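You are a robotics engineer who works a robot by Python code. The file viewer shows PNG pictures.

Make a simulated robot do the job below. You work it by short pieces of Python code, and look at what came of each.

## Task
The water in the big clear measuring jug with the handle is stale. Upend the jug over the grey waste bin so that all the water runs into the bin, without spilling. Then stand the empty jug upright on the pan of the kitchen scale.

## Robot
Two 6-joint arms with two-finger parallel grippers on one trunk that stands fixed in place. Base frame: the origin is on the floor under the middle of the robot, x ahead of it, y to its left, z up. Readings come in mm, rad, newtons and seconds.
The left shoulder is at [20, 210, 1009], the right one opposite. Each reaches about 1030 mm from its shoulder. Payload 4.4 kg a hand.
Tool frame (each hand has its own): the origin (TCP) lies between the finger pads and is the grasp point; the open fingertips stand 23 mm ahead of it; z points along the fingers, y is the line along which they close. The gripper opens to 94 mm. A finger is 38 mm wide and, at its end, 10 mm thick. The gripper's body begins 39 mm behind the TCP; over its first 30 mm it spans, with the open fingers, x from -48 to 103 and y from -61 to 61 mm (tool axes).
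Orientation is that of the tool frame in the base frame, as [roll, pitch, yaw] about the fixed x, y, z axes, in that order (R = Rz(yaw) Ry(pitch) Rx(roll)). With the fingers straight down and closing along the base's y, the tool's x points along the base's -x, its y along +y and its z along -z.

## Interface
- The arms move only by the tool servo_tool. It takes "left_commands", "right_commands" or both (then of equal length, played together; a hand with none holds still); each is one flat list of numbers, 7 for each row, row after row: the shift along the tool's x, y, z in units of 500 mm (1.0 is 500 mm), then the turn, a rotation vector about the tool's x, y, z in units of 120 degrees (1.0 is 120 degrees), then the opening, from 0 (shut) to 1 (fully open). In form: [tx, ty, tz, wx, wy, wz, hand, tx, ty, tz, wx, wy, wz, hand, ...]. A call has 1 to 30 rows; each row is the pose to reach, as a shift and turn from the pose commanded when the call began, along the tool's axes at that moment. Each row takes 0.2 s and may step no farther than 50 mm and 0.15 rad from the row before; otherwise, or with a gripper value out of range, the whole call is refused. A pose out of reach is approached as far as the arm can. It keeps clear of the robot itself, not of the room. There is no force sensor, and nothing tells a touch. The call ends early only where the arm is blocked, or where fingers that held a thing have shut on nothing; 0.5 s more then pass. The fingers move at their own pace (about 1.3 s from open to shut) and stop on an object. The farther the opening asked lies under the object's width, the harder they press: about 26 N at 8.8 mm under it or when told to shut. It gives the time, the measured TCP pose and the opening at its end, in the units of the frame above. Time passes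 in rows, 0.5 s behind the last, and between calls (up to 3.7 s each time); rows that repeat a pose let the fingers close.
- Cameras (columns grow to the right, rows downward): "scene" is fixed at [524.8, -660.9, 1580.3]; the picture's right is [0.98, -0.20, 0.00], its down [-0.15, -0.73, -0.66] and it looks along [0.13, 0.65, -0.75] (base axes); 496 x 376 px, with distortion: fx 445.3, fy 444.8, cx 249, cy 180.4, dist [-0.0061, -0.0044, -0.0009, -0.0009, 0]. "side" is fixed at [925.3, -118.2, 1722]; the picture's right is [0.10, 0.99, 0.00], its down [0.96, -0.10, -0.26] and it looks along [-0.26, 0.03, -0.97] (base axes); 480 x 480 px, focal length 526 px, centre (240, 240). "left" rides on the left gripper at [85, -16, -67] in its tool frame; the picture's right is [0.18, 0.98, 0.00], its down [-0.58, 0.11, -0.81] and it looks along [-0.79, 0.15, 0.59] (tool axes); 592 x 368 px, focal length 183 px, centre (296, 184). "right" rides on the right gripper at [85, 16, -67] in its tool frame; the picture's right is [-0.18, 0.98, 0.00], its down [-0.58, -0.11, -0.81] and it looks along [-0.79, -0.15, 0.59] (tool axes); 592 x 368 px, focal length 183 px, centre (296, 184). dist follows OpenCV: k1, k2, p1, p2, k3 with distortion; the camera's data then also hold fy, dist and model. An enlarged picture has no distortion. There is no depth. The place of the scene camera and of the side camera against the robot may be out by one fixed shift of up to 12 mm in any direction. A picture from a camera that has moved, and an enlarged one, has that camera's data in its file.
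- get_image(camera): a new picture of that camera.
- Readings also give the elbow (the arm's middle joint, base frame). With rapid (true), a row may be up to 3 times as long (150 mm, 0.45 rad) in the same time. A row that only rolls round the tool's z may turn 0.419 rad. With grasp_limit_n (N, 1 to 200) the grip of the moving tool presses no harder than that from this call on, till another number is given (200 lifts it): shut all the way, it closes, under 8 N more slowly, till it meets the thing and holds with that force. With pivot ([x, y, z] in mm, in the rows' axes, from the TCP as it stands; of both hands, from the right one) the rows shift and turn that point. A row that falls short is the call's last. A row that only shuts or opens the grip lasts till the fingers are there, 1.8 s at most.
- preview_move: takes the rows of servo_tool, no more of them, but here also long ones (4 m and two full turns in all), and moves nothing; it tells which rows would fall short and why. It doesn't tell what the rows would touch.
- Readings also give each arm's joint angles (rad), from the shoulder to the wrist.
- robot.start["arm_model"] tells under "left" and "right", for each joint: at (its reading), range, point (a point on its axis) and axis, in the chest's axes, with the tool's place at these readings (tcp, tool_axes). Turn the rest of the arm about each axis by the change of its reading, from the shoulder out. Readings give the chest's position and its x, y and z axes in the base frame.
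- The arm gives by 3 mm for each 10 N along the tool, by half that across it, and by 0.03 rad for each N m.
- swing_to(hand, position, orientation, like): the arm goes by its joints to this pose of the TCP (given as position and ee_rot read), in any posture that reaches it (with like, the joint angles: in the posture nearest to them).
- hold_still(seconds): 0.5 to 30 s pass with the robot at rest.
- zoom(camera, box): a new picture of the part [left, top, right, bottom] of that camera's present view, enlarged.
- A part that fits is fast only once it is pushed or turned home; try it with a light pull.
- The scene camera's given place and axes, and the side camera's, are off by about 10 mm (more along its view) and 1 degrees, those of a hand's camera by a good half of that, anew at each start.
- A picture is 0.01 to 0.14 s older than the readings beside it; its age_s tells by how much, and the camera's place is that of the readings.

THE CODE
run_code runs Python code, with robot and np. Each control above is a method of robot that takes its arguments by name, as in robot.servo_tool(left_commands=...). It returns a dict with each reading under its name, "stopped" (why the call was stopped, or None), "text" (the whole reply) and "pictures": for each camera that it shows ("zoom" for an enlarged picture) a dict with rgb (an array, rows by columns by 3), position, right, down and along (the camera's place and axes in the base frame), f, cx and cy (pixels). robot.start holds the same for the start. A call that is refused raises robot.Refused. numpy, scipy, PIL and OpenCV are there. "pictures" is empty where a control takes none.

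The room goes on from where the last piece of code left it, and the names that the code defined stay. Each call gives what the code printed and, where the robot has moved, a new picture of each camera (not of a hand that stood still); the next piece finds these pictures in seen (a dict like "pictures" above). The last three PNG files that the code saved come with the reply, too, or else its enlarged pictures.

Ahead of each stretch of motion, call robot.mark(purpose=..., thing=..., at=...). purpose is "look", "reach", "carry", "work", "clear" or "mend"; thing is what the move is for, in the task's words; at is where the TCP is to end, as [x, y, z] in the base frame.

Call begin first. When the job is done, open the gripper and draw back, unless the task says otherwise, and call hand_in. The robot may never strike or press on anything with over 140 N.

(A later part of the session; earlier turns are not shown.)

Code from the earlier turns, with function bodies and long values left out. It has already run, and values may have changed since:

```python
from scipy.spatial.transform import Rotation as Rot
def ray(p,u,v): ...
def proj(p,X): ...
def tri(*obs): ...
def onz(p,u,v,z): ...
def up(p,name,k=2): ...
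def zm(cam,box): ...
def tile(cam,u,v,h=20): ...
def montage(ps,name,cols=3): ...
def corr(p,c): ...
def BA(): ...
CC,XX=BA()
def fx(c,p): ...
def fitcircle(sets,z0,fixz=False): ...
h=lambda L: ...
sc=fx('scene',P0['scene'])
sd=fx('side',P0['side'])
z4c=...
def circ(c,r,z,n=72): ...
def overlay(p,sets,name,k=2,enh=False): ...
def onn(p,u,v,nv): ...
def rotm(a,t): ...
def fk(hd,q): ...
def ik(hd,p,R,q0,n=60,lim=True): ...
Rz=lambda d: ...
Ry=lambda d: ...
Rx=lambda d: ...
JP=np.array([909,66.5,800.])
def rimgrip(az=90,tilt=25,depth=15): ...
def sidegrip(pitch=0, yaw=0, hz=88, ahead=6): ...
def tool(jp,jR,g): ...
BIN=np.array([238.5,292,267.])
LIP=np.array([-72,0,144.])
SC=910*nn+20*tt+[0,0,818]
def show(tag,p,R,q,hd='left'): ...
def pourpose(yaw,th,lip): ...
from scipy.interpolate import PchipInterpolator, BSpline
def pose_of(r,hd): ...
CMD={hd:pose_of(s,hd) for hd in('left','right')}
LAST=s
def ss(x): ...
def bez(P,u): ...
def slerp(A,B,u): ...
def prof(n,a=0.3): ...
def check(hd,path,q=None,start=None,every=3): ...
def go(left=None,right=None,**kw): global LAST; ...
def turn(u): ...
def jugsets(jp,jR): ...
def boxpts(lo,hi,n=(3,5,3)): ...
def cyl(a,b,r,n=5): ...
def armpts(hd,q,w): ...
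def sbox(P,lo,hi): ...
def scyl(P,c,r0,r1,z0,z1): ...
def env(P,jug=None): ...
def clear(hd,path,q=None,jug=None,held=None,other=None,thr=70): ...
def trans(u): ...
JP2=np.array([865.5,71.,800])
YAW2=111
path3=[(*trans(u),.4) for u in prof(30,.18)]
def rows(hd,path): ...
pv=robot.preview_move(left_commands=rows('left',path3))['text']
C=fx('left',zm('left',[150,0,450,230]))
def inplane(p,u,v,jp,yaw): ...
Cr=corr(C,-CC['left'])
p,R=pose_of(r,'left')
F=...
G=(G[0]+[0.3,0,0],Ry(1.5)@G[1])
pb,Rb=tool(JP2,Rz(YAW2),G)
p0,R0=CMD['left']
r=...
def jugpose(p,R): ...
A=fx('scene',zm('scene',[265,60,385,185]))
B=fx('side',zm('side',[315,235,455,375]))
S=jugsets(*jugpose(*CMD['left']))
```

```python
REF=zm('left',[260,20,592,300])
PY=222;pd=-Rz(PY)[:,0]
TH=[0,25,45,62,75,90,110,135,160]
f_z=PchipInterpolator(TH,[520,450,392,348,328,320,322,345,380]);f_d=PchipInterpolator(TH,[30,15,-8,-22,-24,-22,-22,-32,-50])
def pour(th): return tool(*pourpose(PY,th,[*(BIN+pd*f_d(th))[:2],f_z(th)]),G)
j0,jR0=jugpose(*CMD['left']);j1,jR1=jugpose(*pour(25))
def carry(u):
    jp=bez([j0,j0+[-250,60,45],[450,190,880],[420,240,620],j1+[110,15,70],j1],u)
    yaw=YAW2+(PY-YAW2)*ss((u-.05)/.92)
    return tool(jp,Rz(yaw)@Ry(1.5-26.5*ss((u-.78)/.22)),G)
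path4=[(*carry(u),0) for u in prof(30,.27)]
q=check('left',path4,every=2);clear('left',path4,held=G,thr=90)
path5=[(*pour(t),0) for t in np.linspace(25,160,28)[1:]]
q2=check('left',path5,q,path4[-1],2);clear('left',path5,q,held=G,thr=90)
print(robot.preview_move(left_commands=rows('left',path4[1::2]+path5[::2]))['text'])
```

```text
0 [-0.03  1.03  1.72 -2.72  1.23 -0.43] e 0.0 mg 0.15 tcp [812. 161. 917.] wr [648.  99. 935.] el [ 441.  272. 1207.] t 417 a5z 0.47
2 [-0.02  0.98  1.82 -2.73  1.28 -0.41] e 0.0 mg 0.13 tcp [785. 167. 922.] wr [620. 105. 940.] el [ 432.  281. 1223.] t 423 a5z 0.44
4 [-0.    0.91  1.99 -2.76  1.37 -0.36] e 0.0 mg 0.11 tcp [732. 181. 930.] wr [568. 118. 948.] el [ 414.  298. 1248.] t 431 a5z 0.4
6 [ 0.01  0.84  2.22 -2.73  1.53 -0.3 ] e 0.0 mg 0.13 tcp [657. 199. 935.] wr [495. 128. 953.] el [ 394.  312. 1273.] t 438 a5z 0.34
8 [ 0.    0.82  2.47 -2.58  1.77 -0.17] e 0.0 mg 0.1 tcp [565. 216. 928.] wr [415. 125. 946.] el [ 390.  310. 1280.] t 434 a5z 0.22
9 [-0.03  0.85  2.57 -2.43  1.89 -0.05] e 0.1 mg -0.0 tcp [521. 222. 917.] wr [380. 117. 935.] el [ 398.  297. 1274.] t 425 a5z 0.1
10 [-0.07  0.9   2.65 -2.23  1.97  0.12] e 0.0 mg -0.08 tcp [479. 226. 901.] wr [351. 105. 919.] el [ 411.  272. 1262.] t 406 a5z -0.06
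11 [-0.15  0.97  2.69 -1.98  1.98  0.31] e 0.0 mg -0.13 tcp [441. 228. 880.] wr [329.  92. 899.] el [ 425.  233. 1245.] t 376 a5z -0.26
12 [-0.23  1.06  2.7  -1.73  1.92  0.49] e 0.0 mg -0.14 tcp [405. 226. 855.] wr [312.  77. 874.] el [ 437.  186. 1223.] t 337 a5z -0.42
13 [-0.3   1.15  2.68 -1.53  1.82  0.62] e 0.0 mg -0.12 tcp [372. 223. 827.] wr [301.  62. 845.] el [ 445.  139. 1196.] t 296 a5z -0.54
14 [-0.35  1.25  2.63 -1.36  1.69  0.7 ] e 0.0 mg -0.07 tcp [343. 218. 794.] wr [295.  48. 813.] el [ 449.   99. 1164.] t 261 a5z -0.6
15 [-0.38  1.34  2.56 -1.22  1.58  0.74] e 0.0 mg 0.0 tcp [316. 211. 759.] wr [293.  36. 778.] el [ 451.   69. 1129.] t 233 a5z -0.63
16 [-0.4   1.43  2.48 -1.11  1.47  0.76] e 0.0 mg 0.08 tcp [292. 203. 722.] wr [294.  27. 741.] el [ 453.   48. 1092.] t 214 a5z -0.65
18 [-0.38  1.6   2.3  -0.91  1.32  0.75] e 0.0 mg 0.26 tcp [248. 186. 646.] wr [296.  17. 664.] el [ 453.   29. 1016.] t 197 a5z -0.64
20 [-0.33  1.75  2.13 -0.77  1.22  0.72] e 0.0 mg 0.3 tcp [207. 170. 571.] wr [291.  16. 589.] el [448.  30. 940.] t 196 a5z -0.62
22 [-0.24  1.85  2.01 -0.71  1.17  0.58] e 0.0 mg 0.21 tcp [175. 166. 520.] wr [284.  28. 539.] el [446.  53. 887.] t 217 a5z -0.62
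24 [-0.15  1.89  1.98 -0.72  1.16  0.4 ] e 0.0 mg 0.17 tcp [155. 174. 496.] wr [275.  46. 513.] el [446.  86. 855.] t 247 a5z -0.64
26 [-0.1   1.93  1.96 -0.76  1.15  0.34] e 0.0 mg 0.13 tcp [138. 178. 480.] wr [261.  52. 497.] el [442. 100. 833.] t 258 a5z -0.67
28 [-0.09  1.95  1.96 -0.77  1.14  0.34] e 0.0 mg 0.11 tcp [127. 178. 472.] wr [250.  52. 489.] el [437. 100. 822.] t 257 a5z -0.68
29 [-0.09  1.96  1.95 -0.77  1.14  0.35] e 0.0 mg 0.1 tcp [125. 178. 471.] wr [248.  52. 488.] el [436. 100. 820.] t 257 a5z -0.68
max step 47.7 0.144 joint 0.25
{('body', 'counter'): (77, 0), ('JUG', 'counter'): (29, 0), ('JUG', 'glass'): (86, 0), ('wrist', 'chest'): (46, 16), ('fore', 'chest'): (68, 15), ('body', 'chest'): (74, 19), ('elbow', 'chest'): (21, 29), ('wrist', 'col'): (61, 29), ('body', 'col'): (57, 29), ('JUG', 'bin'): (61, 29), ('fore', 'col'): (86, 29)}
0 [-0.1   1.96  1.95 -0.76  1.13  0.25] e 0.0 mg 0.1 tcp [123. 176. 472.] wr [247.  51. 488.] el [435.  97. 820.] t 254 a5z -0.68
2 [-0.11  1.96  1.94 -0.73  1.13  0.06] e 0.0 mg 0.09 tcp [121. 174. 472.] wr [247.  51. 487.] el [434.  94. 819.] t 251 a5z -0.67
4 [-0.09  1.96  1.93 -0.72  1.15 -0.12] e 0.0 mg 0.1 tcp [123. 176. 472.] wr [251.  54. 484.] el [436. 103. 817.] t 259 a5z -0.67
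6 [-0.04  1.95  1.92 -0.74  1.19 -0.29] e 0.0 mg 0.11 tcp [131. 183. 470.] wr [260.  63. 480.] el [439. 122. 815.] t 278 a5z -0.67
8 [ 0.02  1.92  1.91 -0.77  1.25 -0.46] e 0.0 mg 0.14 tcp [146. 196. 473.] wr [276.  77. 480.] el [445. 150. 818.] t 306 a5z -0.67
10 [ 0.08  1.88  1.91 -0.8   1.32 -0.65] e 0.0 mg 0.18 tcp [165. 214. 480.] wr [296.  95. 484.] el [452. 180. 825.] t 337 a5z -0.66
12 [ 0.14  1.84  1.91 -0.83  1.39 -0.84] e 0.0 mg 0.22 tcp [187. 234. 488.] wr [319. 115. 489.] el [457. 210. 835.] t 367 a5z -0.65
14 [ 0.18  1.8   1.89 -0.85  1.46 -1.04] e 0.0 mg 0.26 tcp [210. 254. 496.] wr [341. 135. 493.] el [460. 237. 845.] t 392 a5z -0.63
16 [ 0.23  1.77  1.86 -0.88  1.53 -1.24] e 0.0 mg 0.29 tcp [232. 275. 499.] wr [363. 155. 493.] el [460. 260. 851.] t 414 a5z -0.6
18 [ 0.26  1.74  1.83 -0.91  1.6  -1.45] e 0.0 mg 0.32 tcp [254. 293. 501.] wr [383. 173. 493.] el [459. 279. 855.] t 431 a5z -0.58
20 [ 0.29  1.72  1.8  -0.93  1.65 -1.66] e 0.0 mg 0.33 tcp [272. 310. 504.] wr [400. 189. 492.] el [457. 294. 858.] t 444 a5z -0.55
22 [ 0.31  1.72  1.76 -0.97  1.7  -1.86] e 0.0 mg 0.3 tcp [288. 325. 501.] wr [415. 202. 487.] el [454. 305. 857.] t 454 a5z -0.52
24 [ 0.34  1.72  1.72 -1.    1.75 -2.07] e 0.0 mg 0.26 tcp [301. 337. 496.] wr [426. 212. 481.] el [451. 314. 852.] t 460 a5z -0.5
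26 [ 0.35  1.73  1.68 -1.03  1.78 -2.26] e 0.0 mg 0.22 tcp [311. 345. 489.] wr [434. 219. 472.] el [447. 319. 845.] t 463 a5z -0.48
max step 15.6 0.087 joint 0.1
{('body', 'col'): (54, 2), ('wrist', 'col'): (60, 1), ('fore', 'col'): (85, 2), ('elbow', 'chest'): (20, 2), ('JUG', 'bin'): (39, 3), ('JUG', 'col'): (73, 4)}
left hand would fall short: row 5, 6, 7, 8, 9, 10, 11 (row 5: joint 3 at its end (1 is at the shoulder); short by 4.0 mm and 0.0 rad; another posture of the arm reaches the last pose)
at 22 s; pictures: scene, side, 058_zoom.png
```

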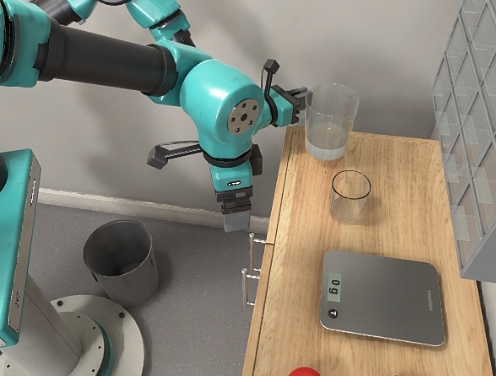

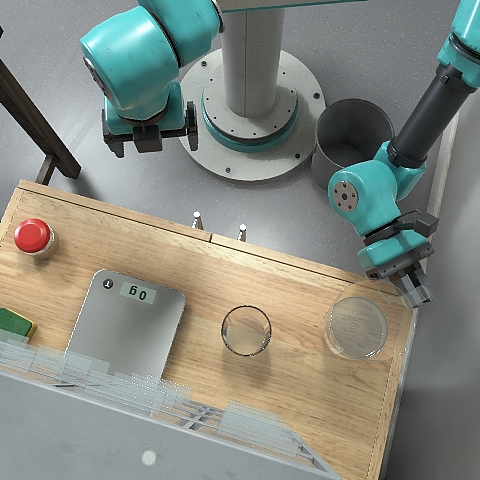

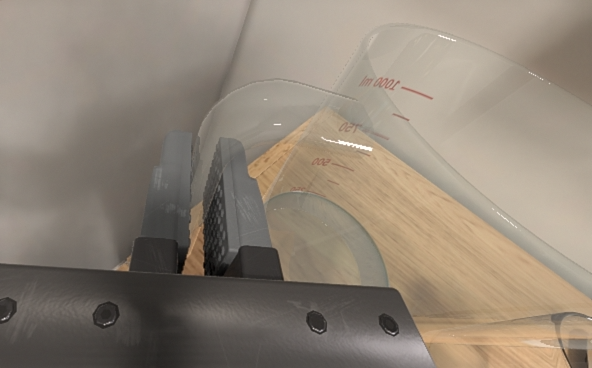

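```python
o1,d1=ray(sd,222,12);o2,d2=ray(sd,366,0.5);npl=np.cross(d1,d2)
for u,v in[(41,167),(18,343)]:
    o,d=ray(sc,u,v);print('chest bottom front',(o+d*((o1-o)@npl)/(d@npl)).round())
PY=226;pd=-Rz(PY)[:,0]
f_z=PchipInterpolator(TH,[540,470,402,350,328,320,322,345,380]);f_d=PchipInterpolator(TH,[55,40,8,-18,-24,-22,-22,-32,-50])
p0,R0=CMD['left'];p1,R1=pour(25);w0=p0-177*R0[:,2];w1=p1-177*R1[:,2]
def carry(u):
    w=bez([w0,w0+[-150,-10,35],[430,80,930],[440,90,620],w1+[80,15,50],w1],u)
    yaw=YAW2+(PY-YAW2)*(1-(1-u)**1.5)
    R=Rz(yaw)@Ry(1.5-26.5*ss((u-.74)/.26))@G[1]
    return w+177*R[:,2],R
path4=[(*carry(u),0) for u in prof(30,.27)]
q=check('left',path4,every=2);clear('left',path4,held=G,thr=90);clear('left',path4[7:],held=G,thr=60)
path5=[(*pour(t),0) for t in np.linspace(25,160,28)[1:]]
q2=check('left',path5,q,path4[-1],6);clear('left',path5,q,held=G,thr=90)
JJ=np.array([jugpose(p,R)[0] for p,R,g in path4]);print('max acc',np.linalg.norm(np.diff(JJ,2,axis=0),axis=1).max()/.04)
print(robot.preview_move(left_commands=rows('left',path4[1::2]+path5[::2]))['text'])
```

```text
chest bottom front [148. 247. 744.]
chest bottom front [ 154. -239.  758.]
0 [-0.03  1.03  1.71 -2.71  1.23 -0.44] e 0.0 mg 0.16 tcp [813. 161. 917.] wr [649.  98. 935.] el [ 442.  270. 1206.] t 417 a5z 0.47
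2 [-0.03  1.    1.78 -2.64  1.3  -0.43] e 0.0 mg 0.22 tcp [792. 171. 920.] wr [633.  96. 939.] el [ 436.  271. 1217.] t 415 a5z 0.46
4 [-0.05  0.96  1.91 -2.52  1.44 -0.4 ] e 0.0 mg 0.35 tcp [750. 189. 924.] wr [602.  94. 943.] el [ 427.  271. 1235.] t 412 a5z 0.43
6 [-0.07  0.93  2.06 -2.32  1.6  -0.31] e 0.0 mg 0.4 tcp [690. 213. 922.] wr [562.  92. 941.] el [ 418.  267. 1251.] t 405 a5z 0.36
8 [-0.1   0.93  2.2  -2.05  1.76 -0.14] e 0.0 mg 0.25 tcp [615. 237. 904.] wr [520.  89. 922.] el [ 417.  256. 1254.] t 394 a5z 0.19
10 [-0.13  0.99  2.29 -1.75  1.82  0.08] e 0.0 mg 0.18 tcp [544. 253. 866.] wr [486.  87. 884.] el [ 430.  237. 1236.] t 381 a5z -0.02
12 [-0.14  1.1   2.32 -1.48  1.8   0.29] e 0.0 mg 0.21 tcp [479. 261. 812.] wr [459.  86. 831.] el [ 451.  214. 1196.] t 367 a5z -0.24
14 [-0.13  1.23  2.29 -1.27  1.71  0.46] e 0.0 mg 0.27 tcp [421. 261. 750.] wr [436.  86. 768.] el [ 471.  193. 1138.] t 356 a5z -0.4
16 [-0.11  1.38  2.23 -1.12  1.61  0.58] e 0.0 mg 0.34 tcp [367. 255. 684.] wr [414.  85. 703.] el [ 484.  178. 1071.] t 347 a5z -0.5
18 [-0.08  1.52  2.15 -1.01  1.5   0.65] e 0.0 mg 0.41 tcp [316. 244. 623.] wr [391.  84. 641.] el [ 488.  168. 1005.] t 340 a5z -0.56
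20 [-0.06  1.64  2.08 -0.92  1.4   0.68] e 0.0 mg 0.42 tcp [268. 229. 571.] wr [365.  82. 589.] el [483. 160. 947.] t 330 a5z -0.6
22 [-0.04  1.74  2.02 -0.83  1.3   0.52] e 0.0 mg 0.32 tcp [220. 212. 532.] wr [335.  79. 550.] el [474. 151. 902.] t 318 a5z -0.63
24 [-0.04  1.81  1.99 -0.77  1.22  0.37] e 0.0 mg 0.25 tcp [184. 199. 510.] wr [310.  76. 527.] el [465. 141. 873.] t 306 a5z -0.64
26 [-0.04  1.85  1.98 -0.75  1.18  0.31] e 0.0 mg 0.21 tcp [162. 191. 498.] wr [292.  73. 515.] el [458. 135. 856.] t 297 a5z -0.65
28 [-0.04  1.87  1.98 -0.74  1.16  0.31] e 0.0 mg 0.19 tcp [152. 188. 492.] wr [283.  71. 509.] el [454. 132. 848.] t 293 a5z -0.66
29 [-0.04  1.87  1.98 -0.74  1.16  0.31] e 0.0 mg 0.19 tcp [151. 188. 491.] wr [282.  71. 508.] el [454. 131. 847.] t 292 a5z -0.66
max step 43.0 0.123 joint 0.15
{('body', 'counter'): (77, 0), ('JUG', 'counter'): (29, 0), ('JUG', 'glass'): (87, 0), ('elbow', 'chest'): (33, 29), ('JUG', 'bin'): (81, 29), ('body', 'col'): (86, 29)}
{('JUG', 'counter'): (30, 0), ('elbow', 'chest'): (33, 22)}
0 [-0.05  1.88  1.97 -0.73  1.15  0.22] e 0.0 mg 0.18 tcp [148. 186. 490.] wr [281.  70. 506.] el [453. 128. 845.] t 289 a5z -0.65
6 [-0.03  1.93  1.9  -0.68  1.19 -0.34] e 0.0 mg 0.13 tcp [142. 179. 473.] wr [280.  68. 483.] el [444. 129. 824.] t 287 a5z -0.63
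12 [ 0.14  1.82  1.88 -0.77  1.37 -0.87] e 0.0 mg 0.23 tcp [191. 230. 488.] wr [331. 121. 489.] el [458. 214. 840.] t 370 a5z -0.62
18 [ 0.27  1.73  1.81 -0.86  1.58 -1.47] e 0.0 mg 0.33 tcp [253. 295. 501.] wr [391. 184. 493.] el [458. 286. 858.] t 438 a5z -0.56
24 [ 0.35  1.71  1.7  -0.96  1.73 -2.08] e 0.0 mg 0.27 tcp [298. 341. 496.] wr [431. 225. 481.] el [449. 322. 853.] t 467 a5z -0.48
26 [ 0.37  1.73  1.66 -0.99  1.77 -2.28] e 0.0 mg 0.24 tcp [307. 350. 489.] wr [438. 233. 472.] el [445. 327. 846.] t 471 a5z -0.47
max step 15.6 0.087 joint 0.1
{('body', 'col'): (77, 3), ('elbow', 'chest'): (26, 5), ('JUG', 'bin'): (42, 5), ('JUG', 'col'): (79, 5)}
max acc 214.19633518970684
every row is in reach
at 22 s; pictures: scene, side
```

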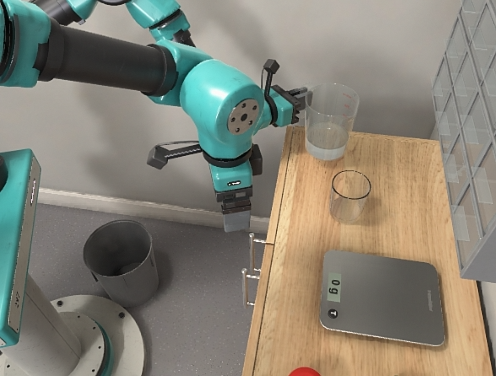

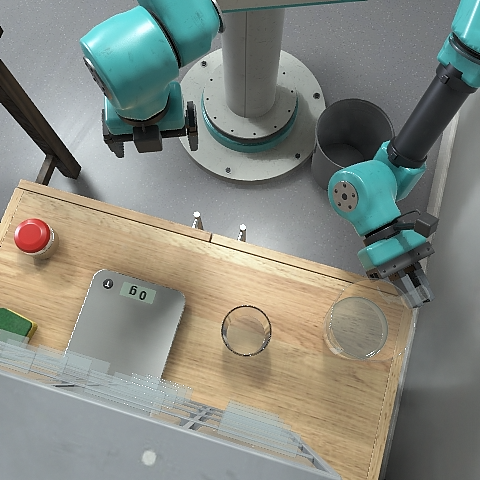

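```python
robot.mark(purpose='carry',thing='measuring jug (to above the grey waste bin)',at=path4[-1][0].round().tolist())
r=go(left=path4)
def lookbin():
    A=fx('scene',zm('scene',[30,160,180,310]));B=fx('side',zm('side',[270,40,430,200]));C=fx('left',robot.get_image(camera='left')['pictures']['left'])
    jp,jR=jugpose(*pose_of(LAST,'left'));lip=jp+jR@LIP;print('lip',lip.round())
    S=jugsets(jp,jR);S=[S[0],circ(BIN,119.7,267),np.array([[lip[0],lip[1],z] for z in np.linspace(267,lip[2],12)])]
    overlay(A,S,'a.png');overlay(B,S,'b.png');overlay(C,S,'c.png')
lookbin()
```

```text
left at [151.  188.2 491.9] err [0.4 0.1 0.7] [-0.16  0.08 -0.16] w 9.7 [-0.037, 1.871, 0.0, 1.981, -0.752, 1.162, 0.312]
stopped None t 28.4
lip [267. 320. 470.]
at 28 s; pictures: scene, left, side, a.png, b.png, c.png
```

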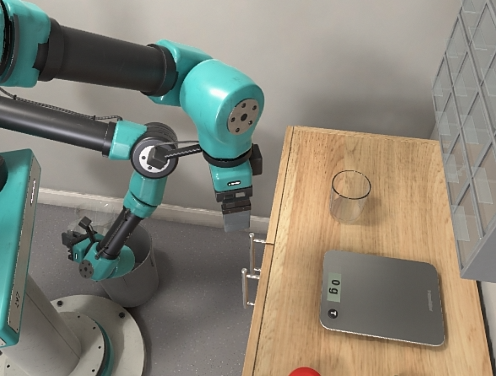

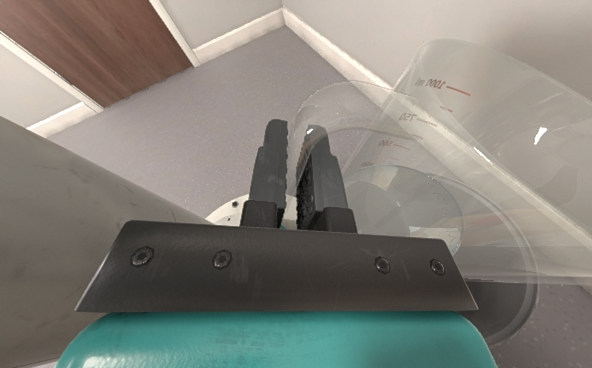

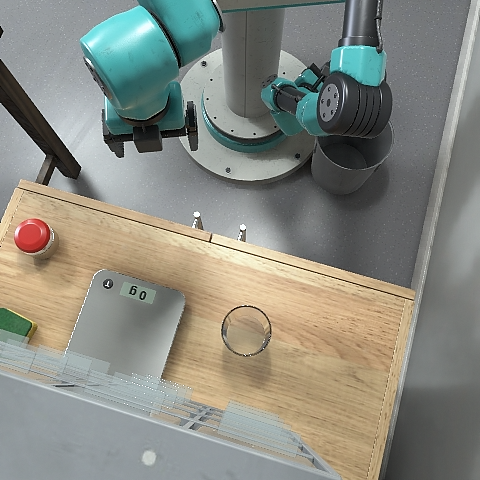

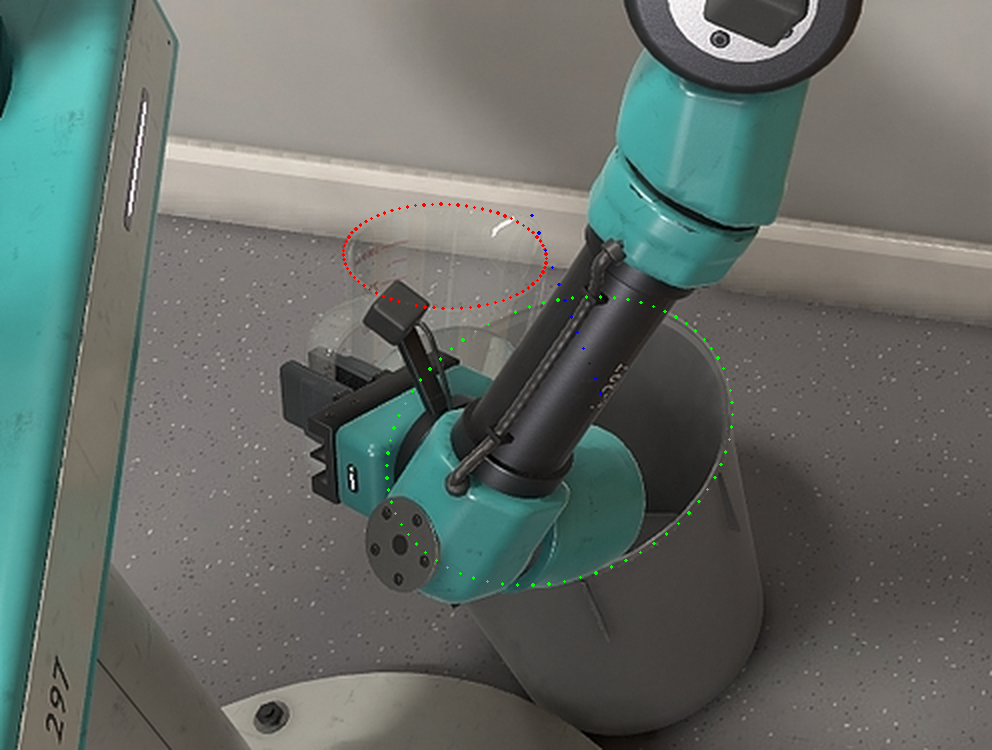

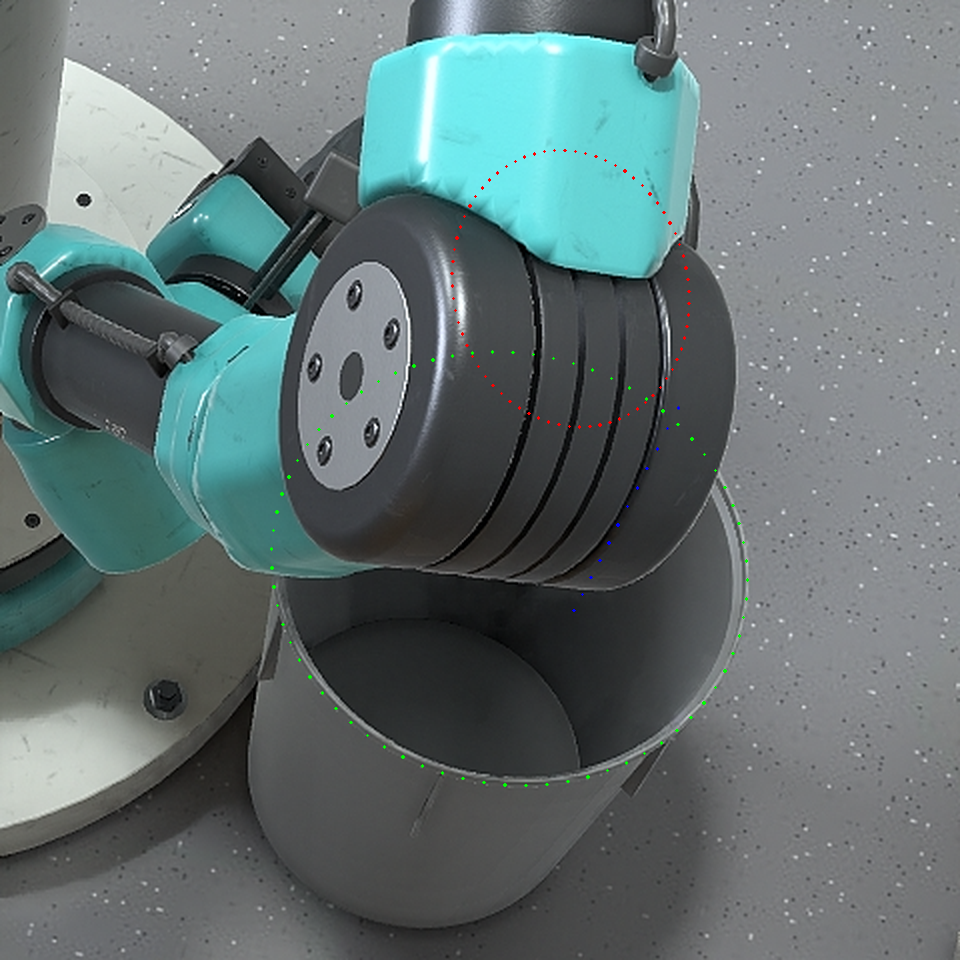

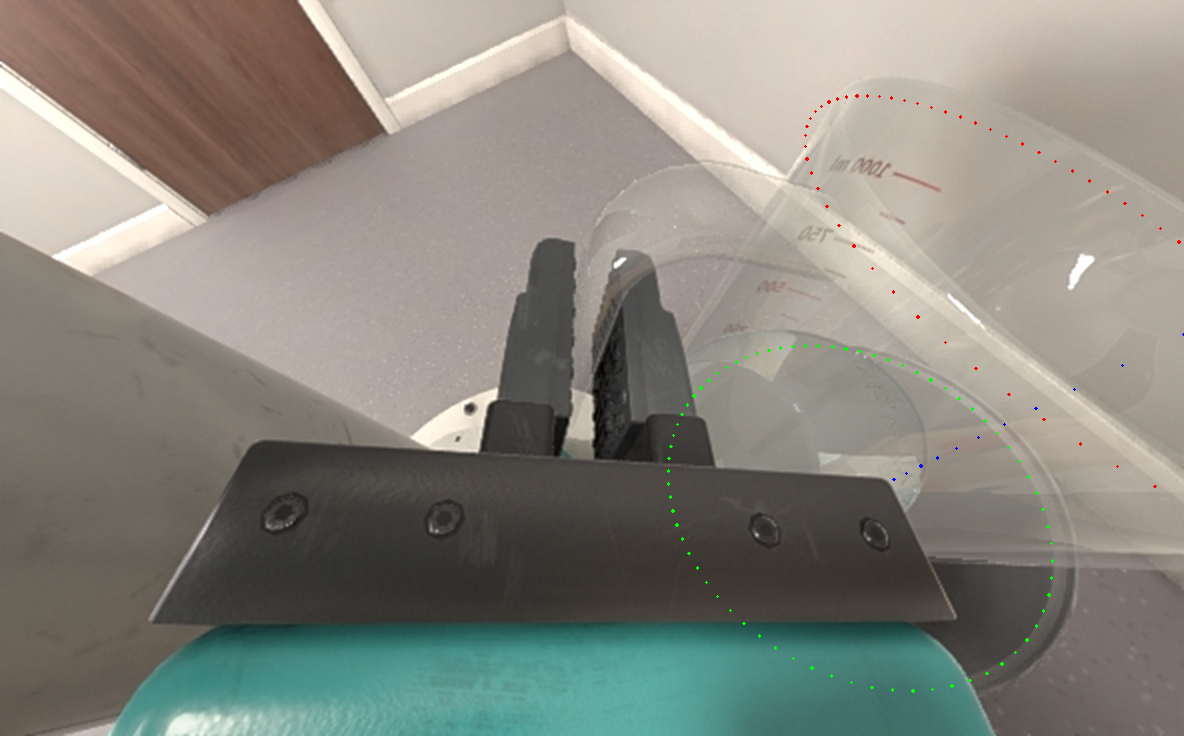

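```python
C=fx('left',seen['left']);pts=h([(800,332),(1077,560),(1000,400),(1050,470),(1050,640),(990,688),(700,365)])
for z in(267,285):print(z,fitcircle([(C,pts)],z,True))
v=np.array([1,2.5,4,5,5,5,5,4.5,4,3,2.5,2,1.7]+[1.4]*11+[1.6,1.8,2,2,1.6,1]);ths=25+np.cumsum(v);print(ths)
path5=[(*pour(t),0) for t in ths];check('left',path5,every=30)
robot.mark(purpose='work',thing='measuring jug (pour the water into the grey waste bin)',at=path5[-1][0].round().tolist())
r=go(left=path5);lookbin()
```

```text
267 (array([235.6, 299.8, 263. , 130.8]), np.float64(3.6))
285 (array([234.1, 292.1, 156.8, 123.3]), np.float64(3.4))
[26.  28.5 32.5 37.5 42.5 47.5 52.5 57.  61.  64.  66.5 68.5 70.2 71.6 73.  74.4 75.8 77.2 78.6 80.  81.4 82.8 84.2 85.6 87.2 89.  91.  93.  94.6 95.6]
0 [-0.04  1.87  1.98 -0.74  1.16  0.29] e 0.0 mg 0.18 tcp [150. 188. 491.] wr [282.  71. 508.] el [454. 131. 847.] t 292 a5z -0.66
29 [ 0.17  1.8   1.88 -0.79  1.41 -0.98] e 0.0 mg 0.26 tcp [203. 242. 493.] wr [342. 133. 492.] el [460. 229. 845.] t 386 a5z -0.61
max step 6.2 0.087 joint 0.09
left at [204.  244.5 493.6] err [1.  2.1 0.5] [-0.1  -0.05 -0.04] w 9.7 [0.173, 1.799, 0.0, 1.876, -0.792, 1.414, -0.983]
stopped None t 34.9
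lip [224. 278. 321.]
at 35 s; pictures: scene, left, side, a.png, b.png, c.png
```

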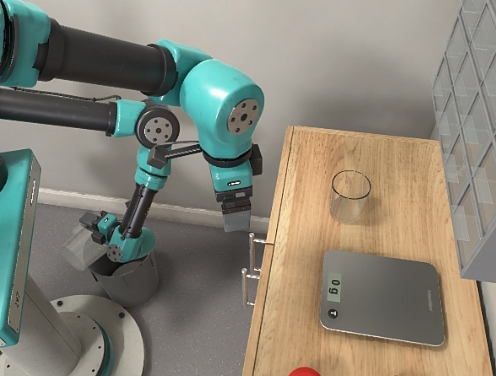

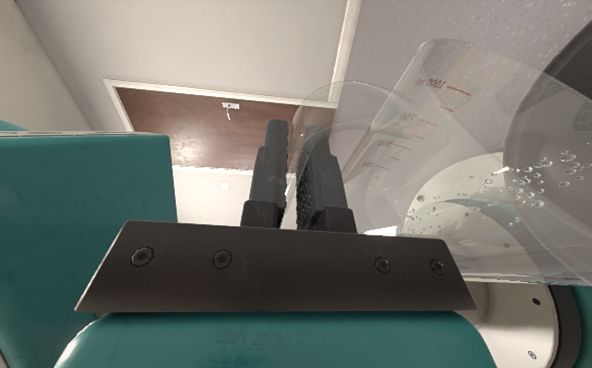

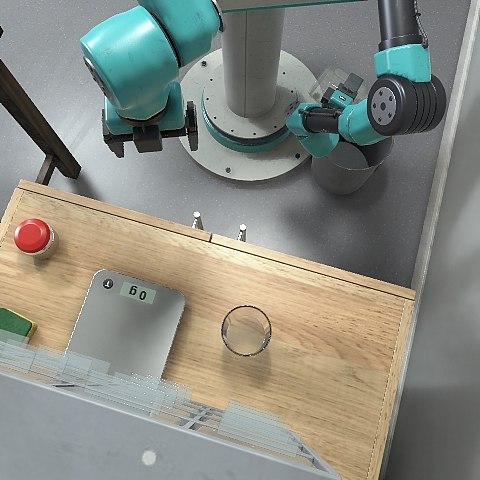

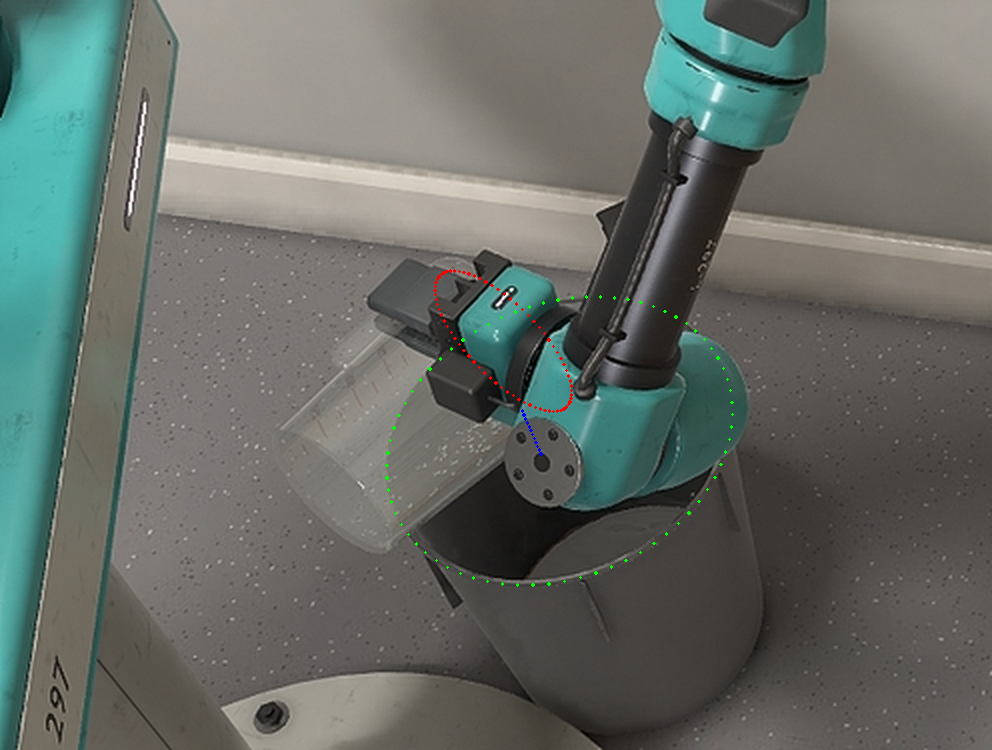

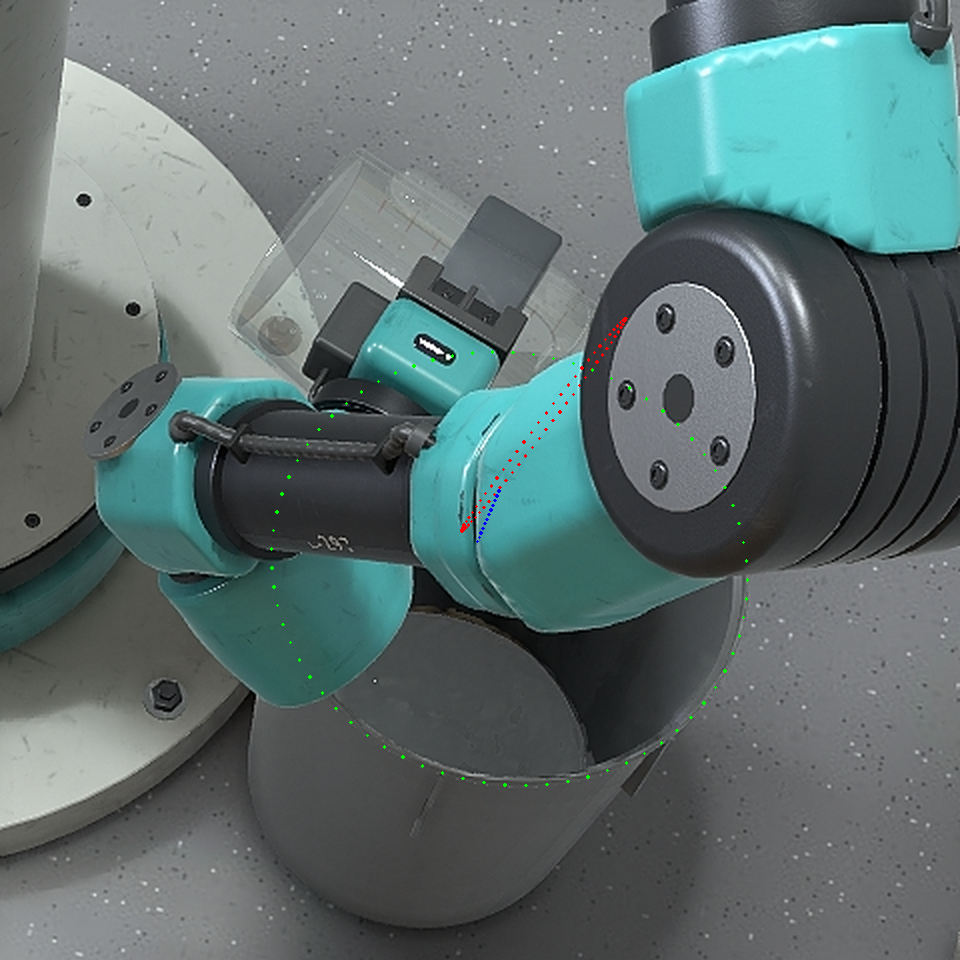

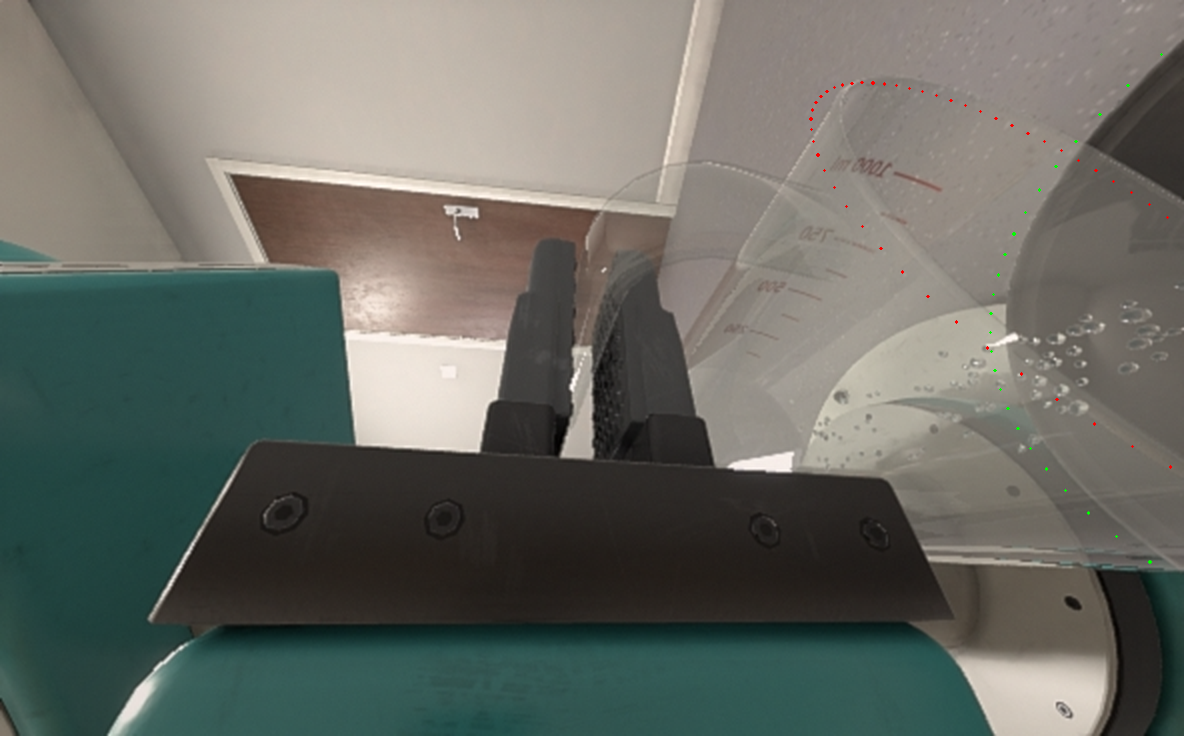

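```python
D0=zm('left',[380,110,592,290])
t0=ths[-1];path6=[(*pour(t0+(160-t0)*u),0) for u in prof(13)];check('left',path6,every=30)
robot.mark(purpose='work',thing='measuring jug (upend over the grey waste bin and drain)',at=path6[-1][0].round().tolist())
r=go(left=path6)
D1=zm('left',[380,110,592,290])
LAST=robot.hold_still(seconds=3)
D2=zm('left',[380,110,592,290])
lookbin();montage([D0,D1,D2],'c.png',2)
```

```text
0 [ 0.17  1.8   1.87 -0.79  1.42 -1.  ] e 0.0 mg 0.26 tcp [205. 244. 494.] wr [344. 135. 492.] el [460. 232. 846.] t 388 a5z -0.61
12 [ 0.37  1.73  1.66 -0.99  1.77 -2.28] e 0.0 mg 0.24 tcp [307. 350. 489.] wr [438. 233. 472.] el [445. 327. 846.] t 471 a5z -0.47
max step 20.6 0.123 joint 0.14
left at [306.  350.1 489.5] err [-1.   0.1  0.2] [ 0.02 -0.2  -0.29] w 9.7 [0.374, 1.724, 0.0, 1.663, -0.995, 1.766, -2.274]
stopped None t 40.2
lip [202. 257. 380.]
at 43 s; pictures: scene, left, side, a.png, b.png, c.png
```

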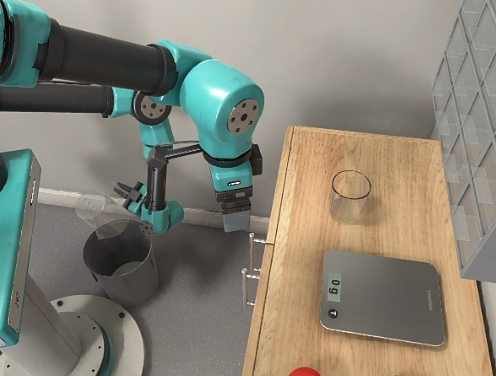

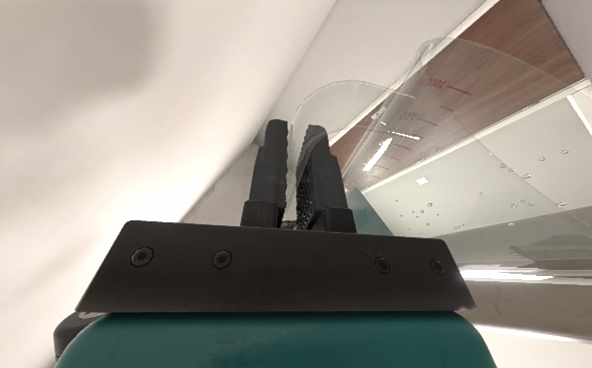

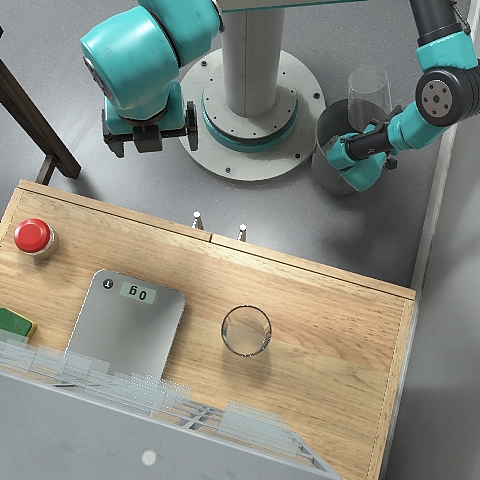

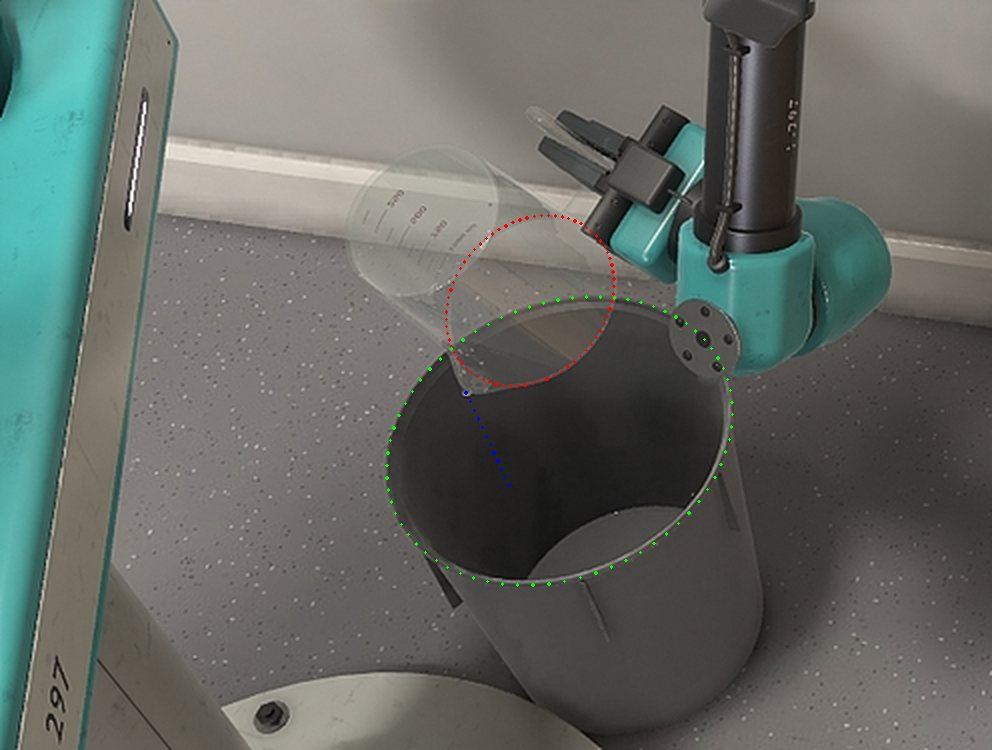

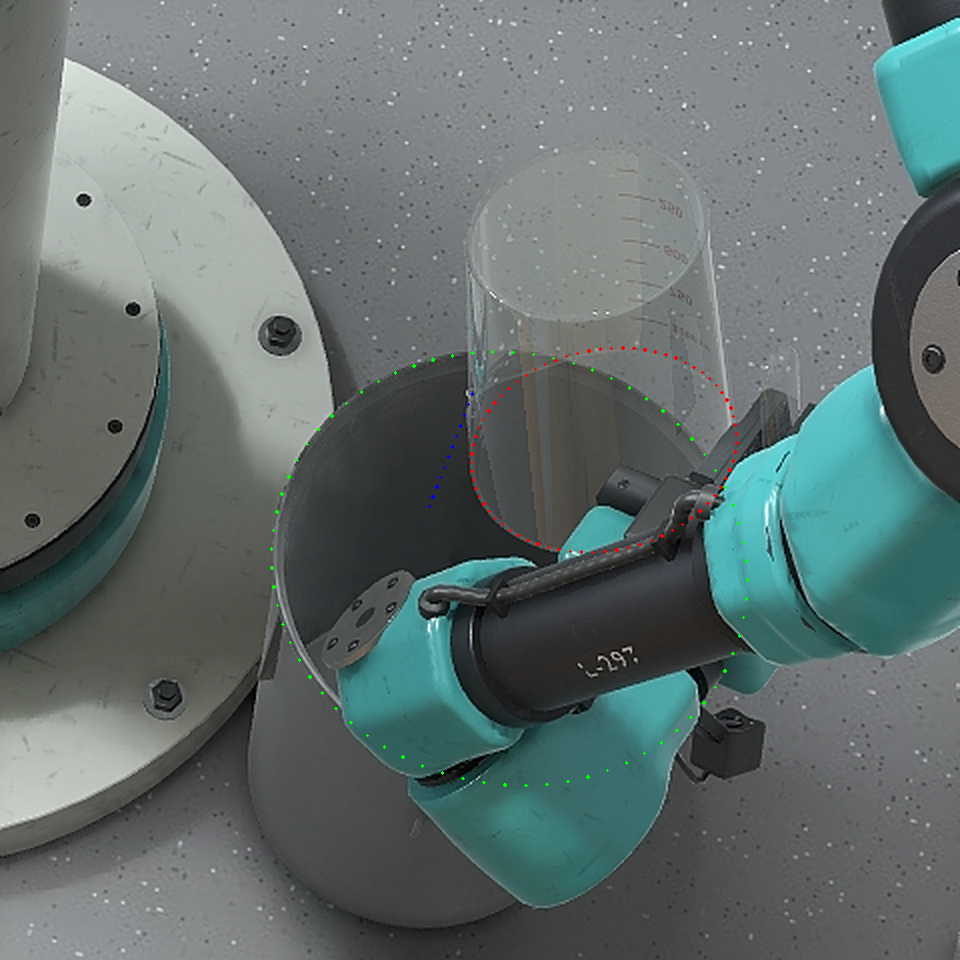

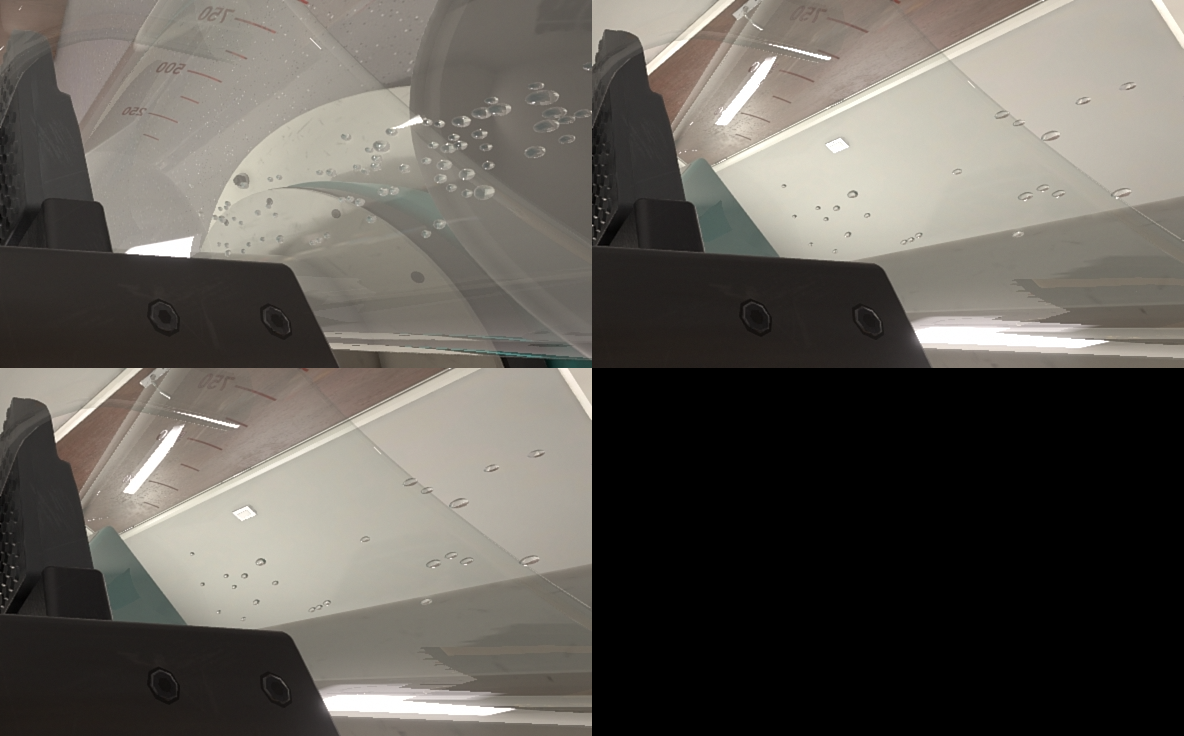

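```python
SY=98
lip0=np.array([*(BIN+pd*f_d(160))[:2],f_z(160)],float)
def right_up(u):
    th=160-150*u
    lip=bez([lip0,[232,282,365],[245,285,480],[330,285,660]],u)
    return tool(*pourpose(PY-14*u*u,th,lip),G)
path7=[(*right_up(u),0) for u in prof(24,.22)]
q=check('left',path7,every=4);clear('left',path7,held=G,thr=80)
p0,R0=path7[-1][:2];p1,R1=tool(SC+[0,0,22],Rz(SY),G);w0=p0-177*R0[:,2];w1=p1-177*R1[:,2]
def toscale(u):
    w=bez([w0,w0+[50,-60,170],[385,-120,1010],w1+[-70,20,60],w1],u)
    R=Rz(PY-14+(SY-PY+14)*(0.4*u+0.6*ss(u/.85)))@Ry(-10*(1-ss(u/.25)))@G[1]
    return w+177*R[:,2],R
path8=[(*toscale(u),0) for u in prof(30,.25)]
pr0,Rr0=CMD['right'];pr1=np.array([440,-380,1130.])
pathR=[(pr0+(pr1-pr0)*u,Rr0,1) for u in prof(24,.4)]
check('right',pathR,every=12);clear('right',pathR)
q2=check('left',path8,q,path7[-1],3);clear('left',path8,q,held=G,other=[pathR[-1]]*30,thr=90)
print([jugpose(p,R)[0].round().tolist() for p,R,g in path8[10::2]])
print(robot.preview_move(left_commands=rows('left',path7[1::2]+path8[1::2]),right_commands=rows('right',pathR[1::2]+[pathR[-1]]*15))['text'])
```

```text
0 [ 0.37  1.72  1.66 -0.99  1.76 -2.26] e 0.0 mg 0.24 tcp [306. 349. 491.] wr [438. 232. 474.] el [446. 327. 847.] t 471 a5z -0.47
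4 [ 0.3   1.66  1.81 -0.9   1.67 -1.89] e 0.0 mg 0.33 tcp [287. 328. 529.] wr [422. 213. 515.] el [462. 313. 885.] t 463 a5z -0.52
8 [ 0.13  1.6   2.05 -0.76  1.45 -1.25] e 0.0 mg 0.46 tcp [239. 271. 584.] wr [375. 157. 579.] el [483. 248. 936.] t 411 a5z -0.59
12 [-0.11  1.62  2.2  -0.64  1.22 -0.66] e 0.0 mg 0.36 tcp [189. 214. 615.] wr [319.  94. 620.] el [482. 140. 964.] t 311 a5z -0.61
16 [-0.33  1.67  2.27 -0.57  1.06 -0.13] e 0.0 mg 0.3 tcp [162. 180. 626.] wr [280.  49. 639.] el [458.  42. 978.] t 211 a5z -0.59
20 [-0.38  1.65  2.29 -0.65  1.09  0.39] e 0.0 mg 0.27 tcp [176. 180. 632.] wr [276.  36. 650.] el [450.  23. 992.] t 191 a5z -0.61
23 [-0.36  1.64  2.3  -0.69  1.12  0.53] e 0.0 mg 0.27 tcp [186. 185. 635.] wr [282.  37. 653.] el [454.  30. 997.] t 199 a5z -0.62
max step 23.6 0.141 joint 0.16
{('elbow', 'chest'): (45, 0), ('body', 'chest'): (56, 23), ('wrist', 'chest'): (49, 20), ('fore', 'chest'): (60, 19), ('wrist', 'col'): (77, 18), ('JUG', 'chest'): (76, 23)}
0 [-0.25  0.45  1.85 -0.41  0.97  0.51] e 0.0 mg 0.71 tcp [ 580. -209. 1053.] wr [ 581. -209. 1230.] el [ 252. -292. 1408.] t -176 a5z 0.0
12 [-0.13  0.21  2.   -0.41  1.02  0.37] e 0.0 mg 0.57 tcp [ 501. -306. 1097.] wr [ 501. -306. 1274.] el [ 157. -345. 1436.] t -261 a5z 0.0
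23 [-0.02  0.05  2.04 -0.4   1.09  0.21] e 0.0 mg 0.52 tcp [ 440. -380. 1130.] wr [ 440. -380. 1307.] el [  84. -367. 1445.] t -309 a5z 0.0
max step 16.3 0 joint 0.03
{}
0 [-0.37  1.63  2.3  -0.69  1.12  0.52] e 0.0 mg 0.26 tcp [187. 184. 637.] wr [282.  36. 655.] el [453.  29. 999.] t 197 a5z -0.62
3 [-0.43  1.57  2.33 -0.66  1.14  0.49] e 0.0 mg 0.23 tcp [203. 177. 667.] wr [291.  25. 686.] el [ 445.   12. 1037.] t 179 a5z -0.58
6 [-0.54  1.42  2.39 -0.68  1.27  0.49] e 0.0 mg 0.18 tcp [251. 163. 733.] wr [313.  -2. 752.] el [ 422.   -6. 1120.] t 153 a5z -0.5
9 [-0.62  1.22  2.39 -0.88  1.52  0.4 ] e 0.0 mg 0.18 tcp [343. 131. 816.] wr [349. -45. 834.] el [ 388.    4. 1214.] t 150 a5z -0.37
12 [-0.63  1.08  2.3  -1.24  1.72  0.14] e 0.0 mg 0.27 tcp [454.  75. 884.] wr [395. -91. 902.] el [ 369.   32. 1268.] t 169 a5z -0.12
15 [-0.6   1.05  2.11 -1.69  1.73 -0.19] e 0.0 mg 0.28 tcp [568.  -6. 931.] wr [ 452. -138.  950.] el [ 371.   51. 1277.] t 187 a5z 0.21
18 [-0.57  1.1   1.84 -2.05  1.55 -0.45] e 0.0 mg 0.46 tcp [668. -96. 956.] wr [ 516. -183.  975.] el [ 386.   49. 1255.] t 190 a5z 0.46
21 [-0.55  1.21  1.54 -2.24  1.32 -0.62] e 0.0 mg 0.62 tcp [ 749. -170.  959.] wr [ 580. -221.  977.] el [ 405.   32. 1209.] t 182 a5z 0.6
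24 [-0.53  1.33  1.27 -2.3   1.16 -0.71] e 0.0 mg 0.56 tcp [ 802. -210.  945.] wr [ 630. -245.  963.] el [ 420.   14. 1156.] t 171 a5z 0.67
27 [-0.52  1.4   1.14 -2.33  1.08 -0.74] e 0.0 mg 0.53 tcp [ 825. -227.  932.] wr [ 651. -253.  950.] el [ 427.    7. 1125.] t 167 a5z 0.69
29 [-0.51  1.41  1.12 -2.34  1.06 -0.75] e 0.0 mg 0.52 tcp [ 828. -230.  929.] wr [ 654. -254.  947.] el [ 428.    6. 1120.] t 166 a5z 0.69
max step 49.5 0.129 joint 0.15
{('fing', 'chest'): (65, 4), ('body', 'chest'): (49, 4), ('wrist', 'col'): (85, 0), ('wrist', 'chest'): (47, 3), ('fore', 'chest'): (64, 1), ('elbow', 'chest'): (71, 0), ('JUG', 'chest'): (66, 3), ('JUG', 'counter'): (40, 29), ('JUG', 'knobs'): (74, 14), ('JUG', 'glass'): (51, 18), ('JUG', 'scale'): (21, 29), ('fing', 'glass'): (60, 24), ('JUG', 'rack'): (75, 22), ('wrist', 'counter'): (44, 29), ('body', 'scale'): (68, 29), ('body', 'glass'): (64, 29), ('fore', 'counter'): (70, 29), ('body', 'counter'): (87, 29), ('wrist', 'scale'): (82, 29), ('fing', 'scale'): (89, 29), ('wrist', 'knobs'): (89, 29)}
[[475.0, 116.0, 752.0], [547.0, 51.0, 795.0], [615.0, -23.0, 829.0], [675.0, -101.0, 853.0], [724.0, -174.0, 868.0], [766.0, -235.0, 872.0], [804.0, -278.0, 866.0], [830.0, -303.0, 856.0], [844.0, -317.0, 846.0], [850.0, -323.0, 841.0]]
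every row is in reach
at 43 s; pictures: scene, side
```

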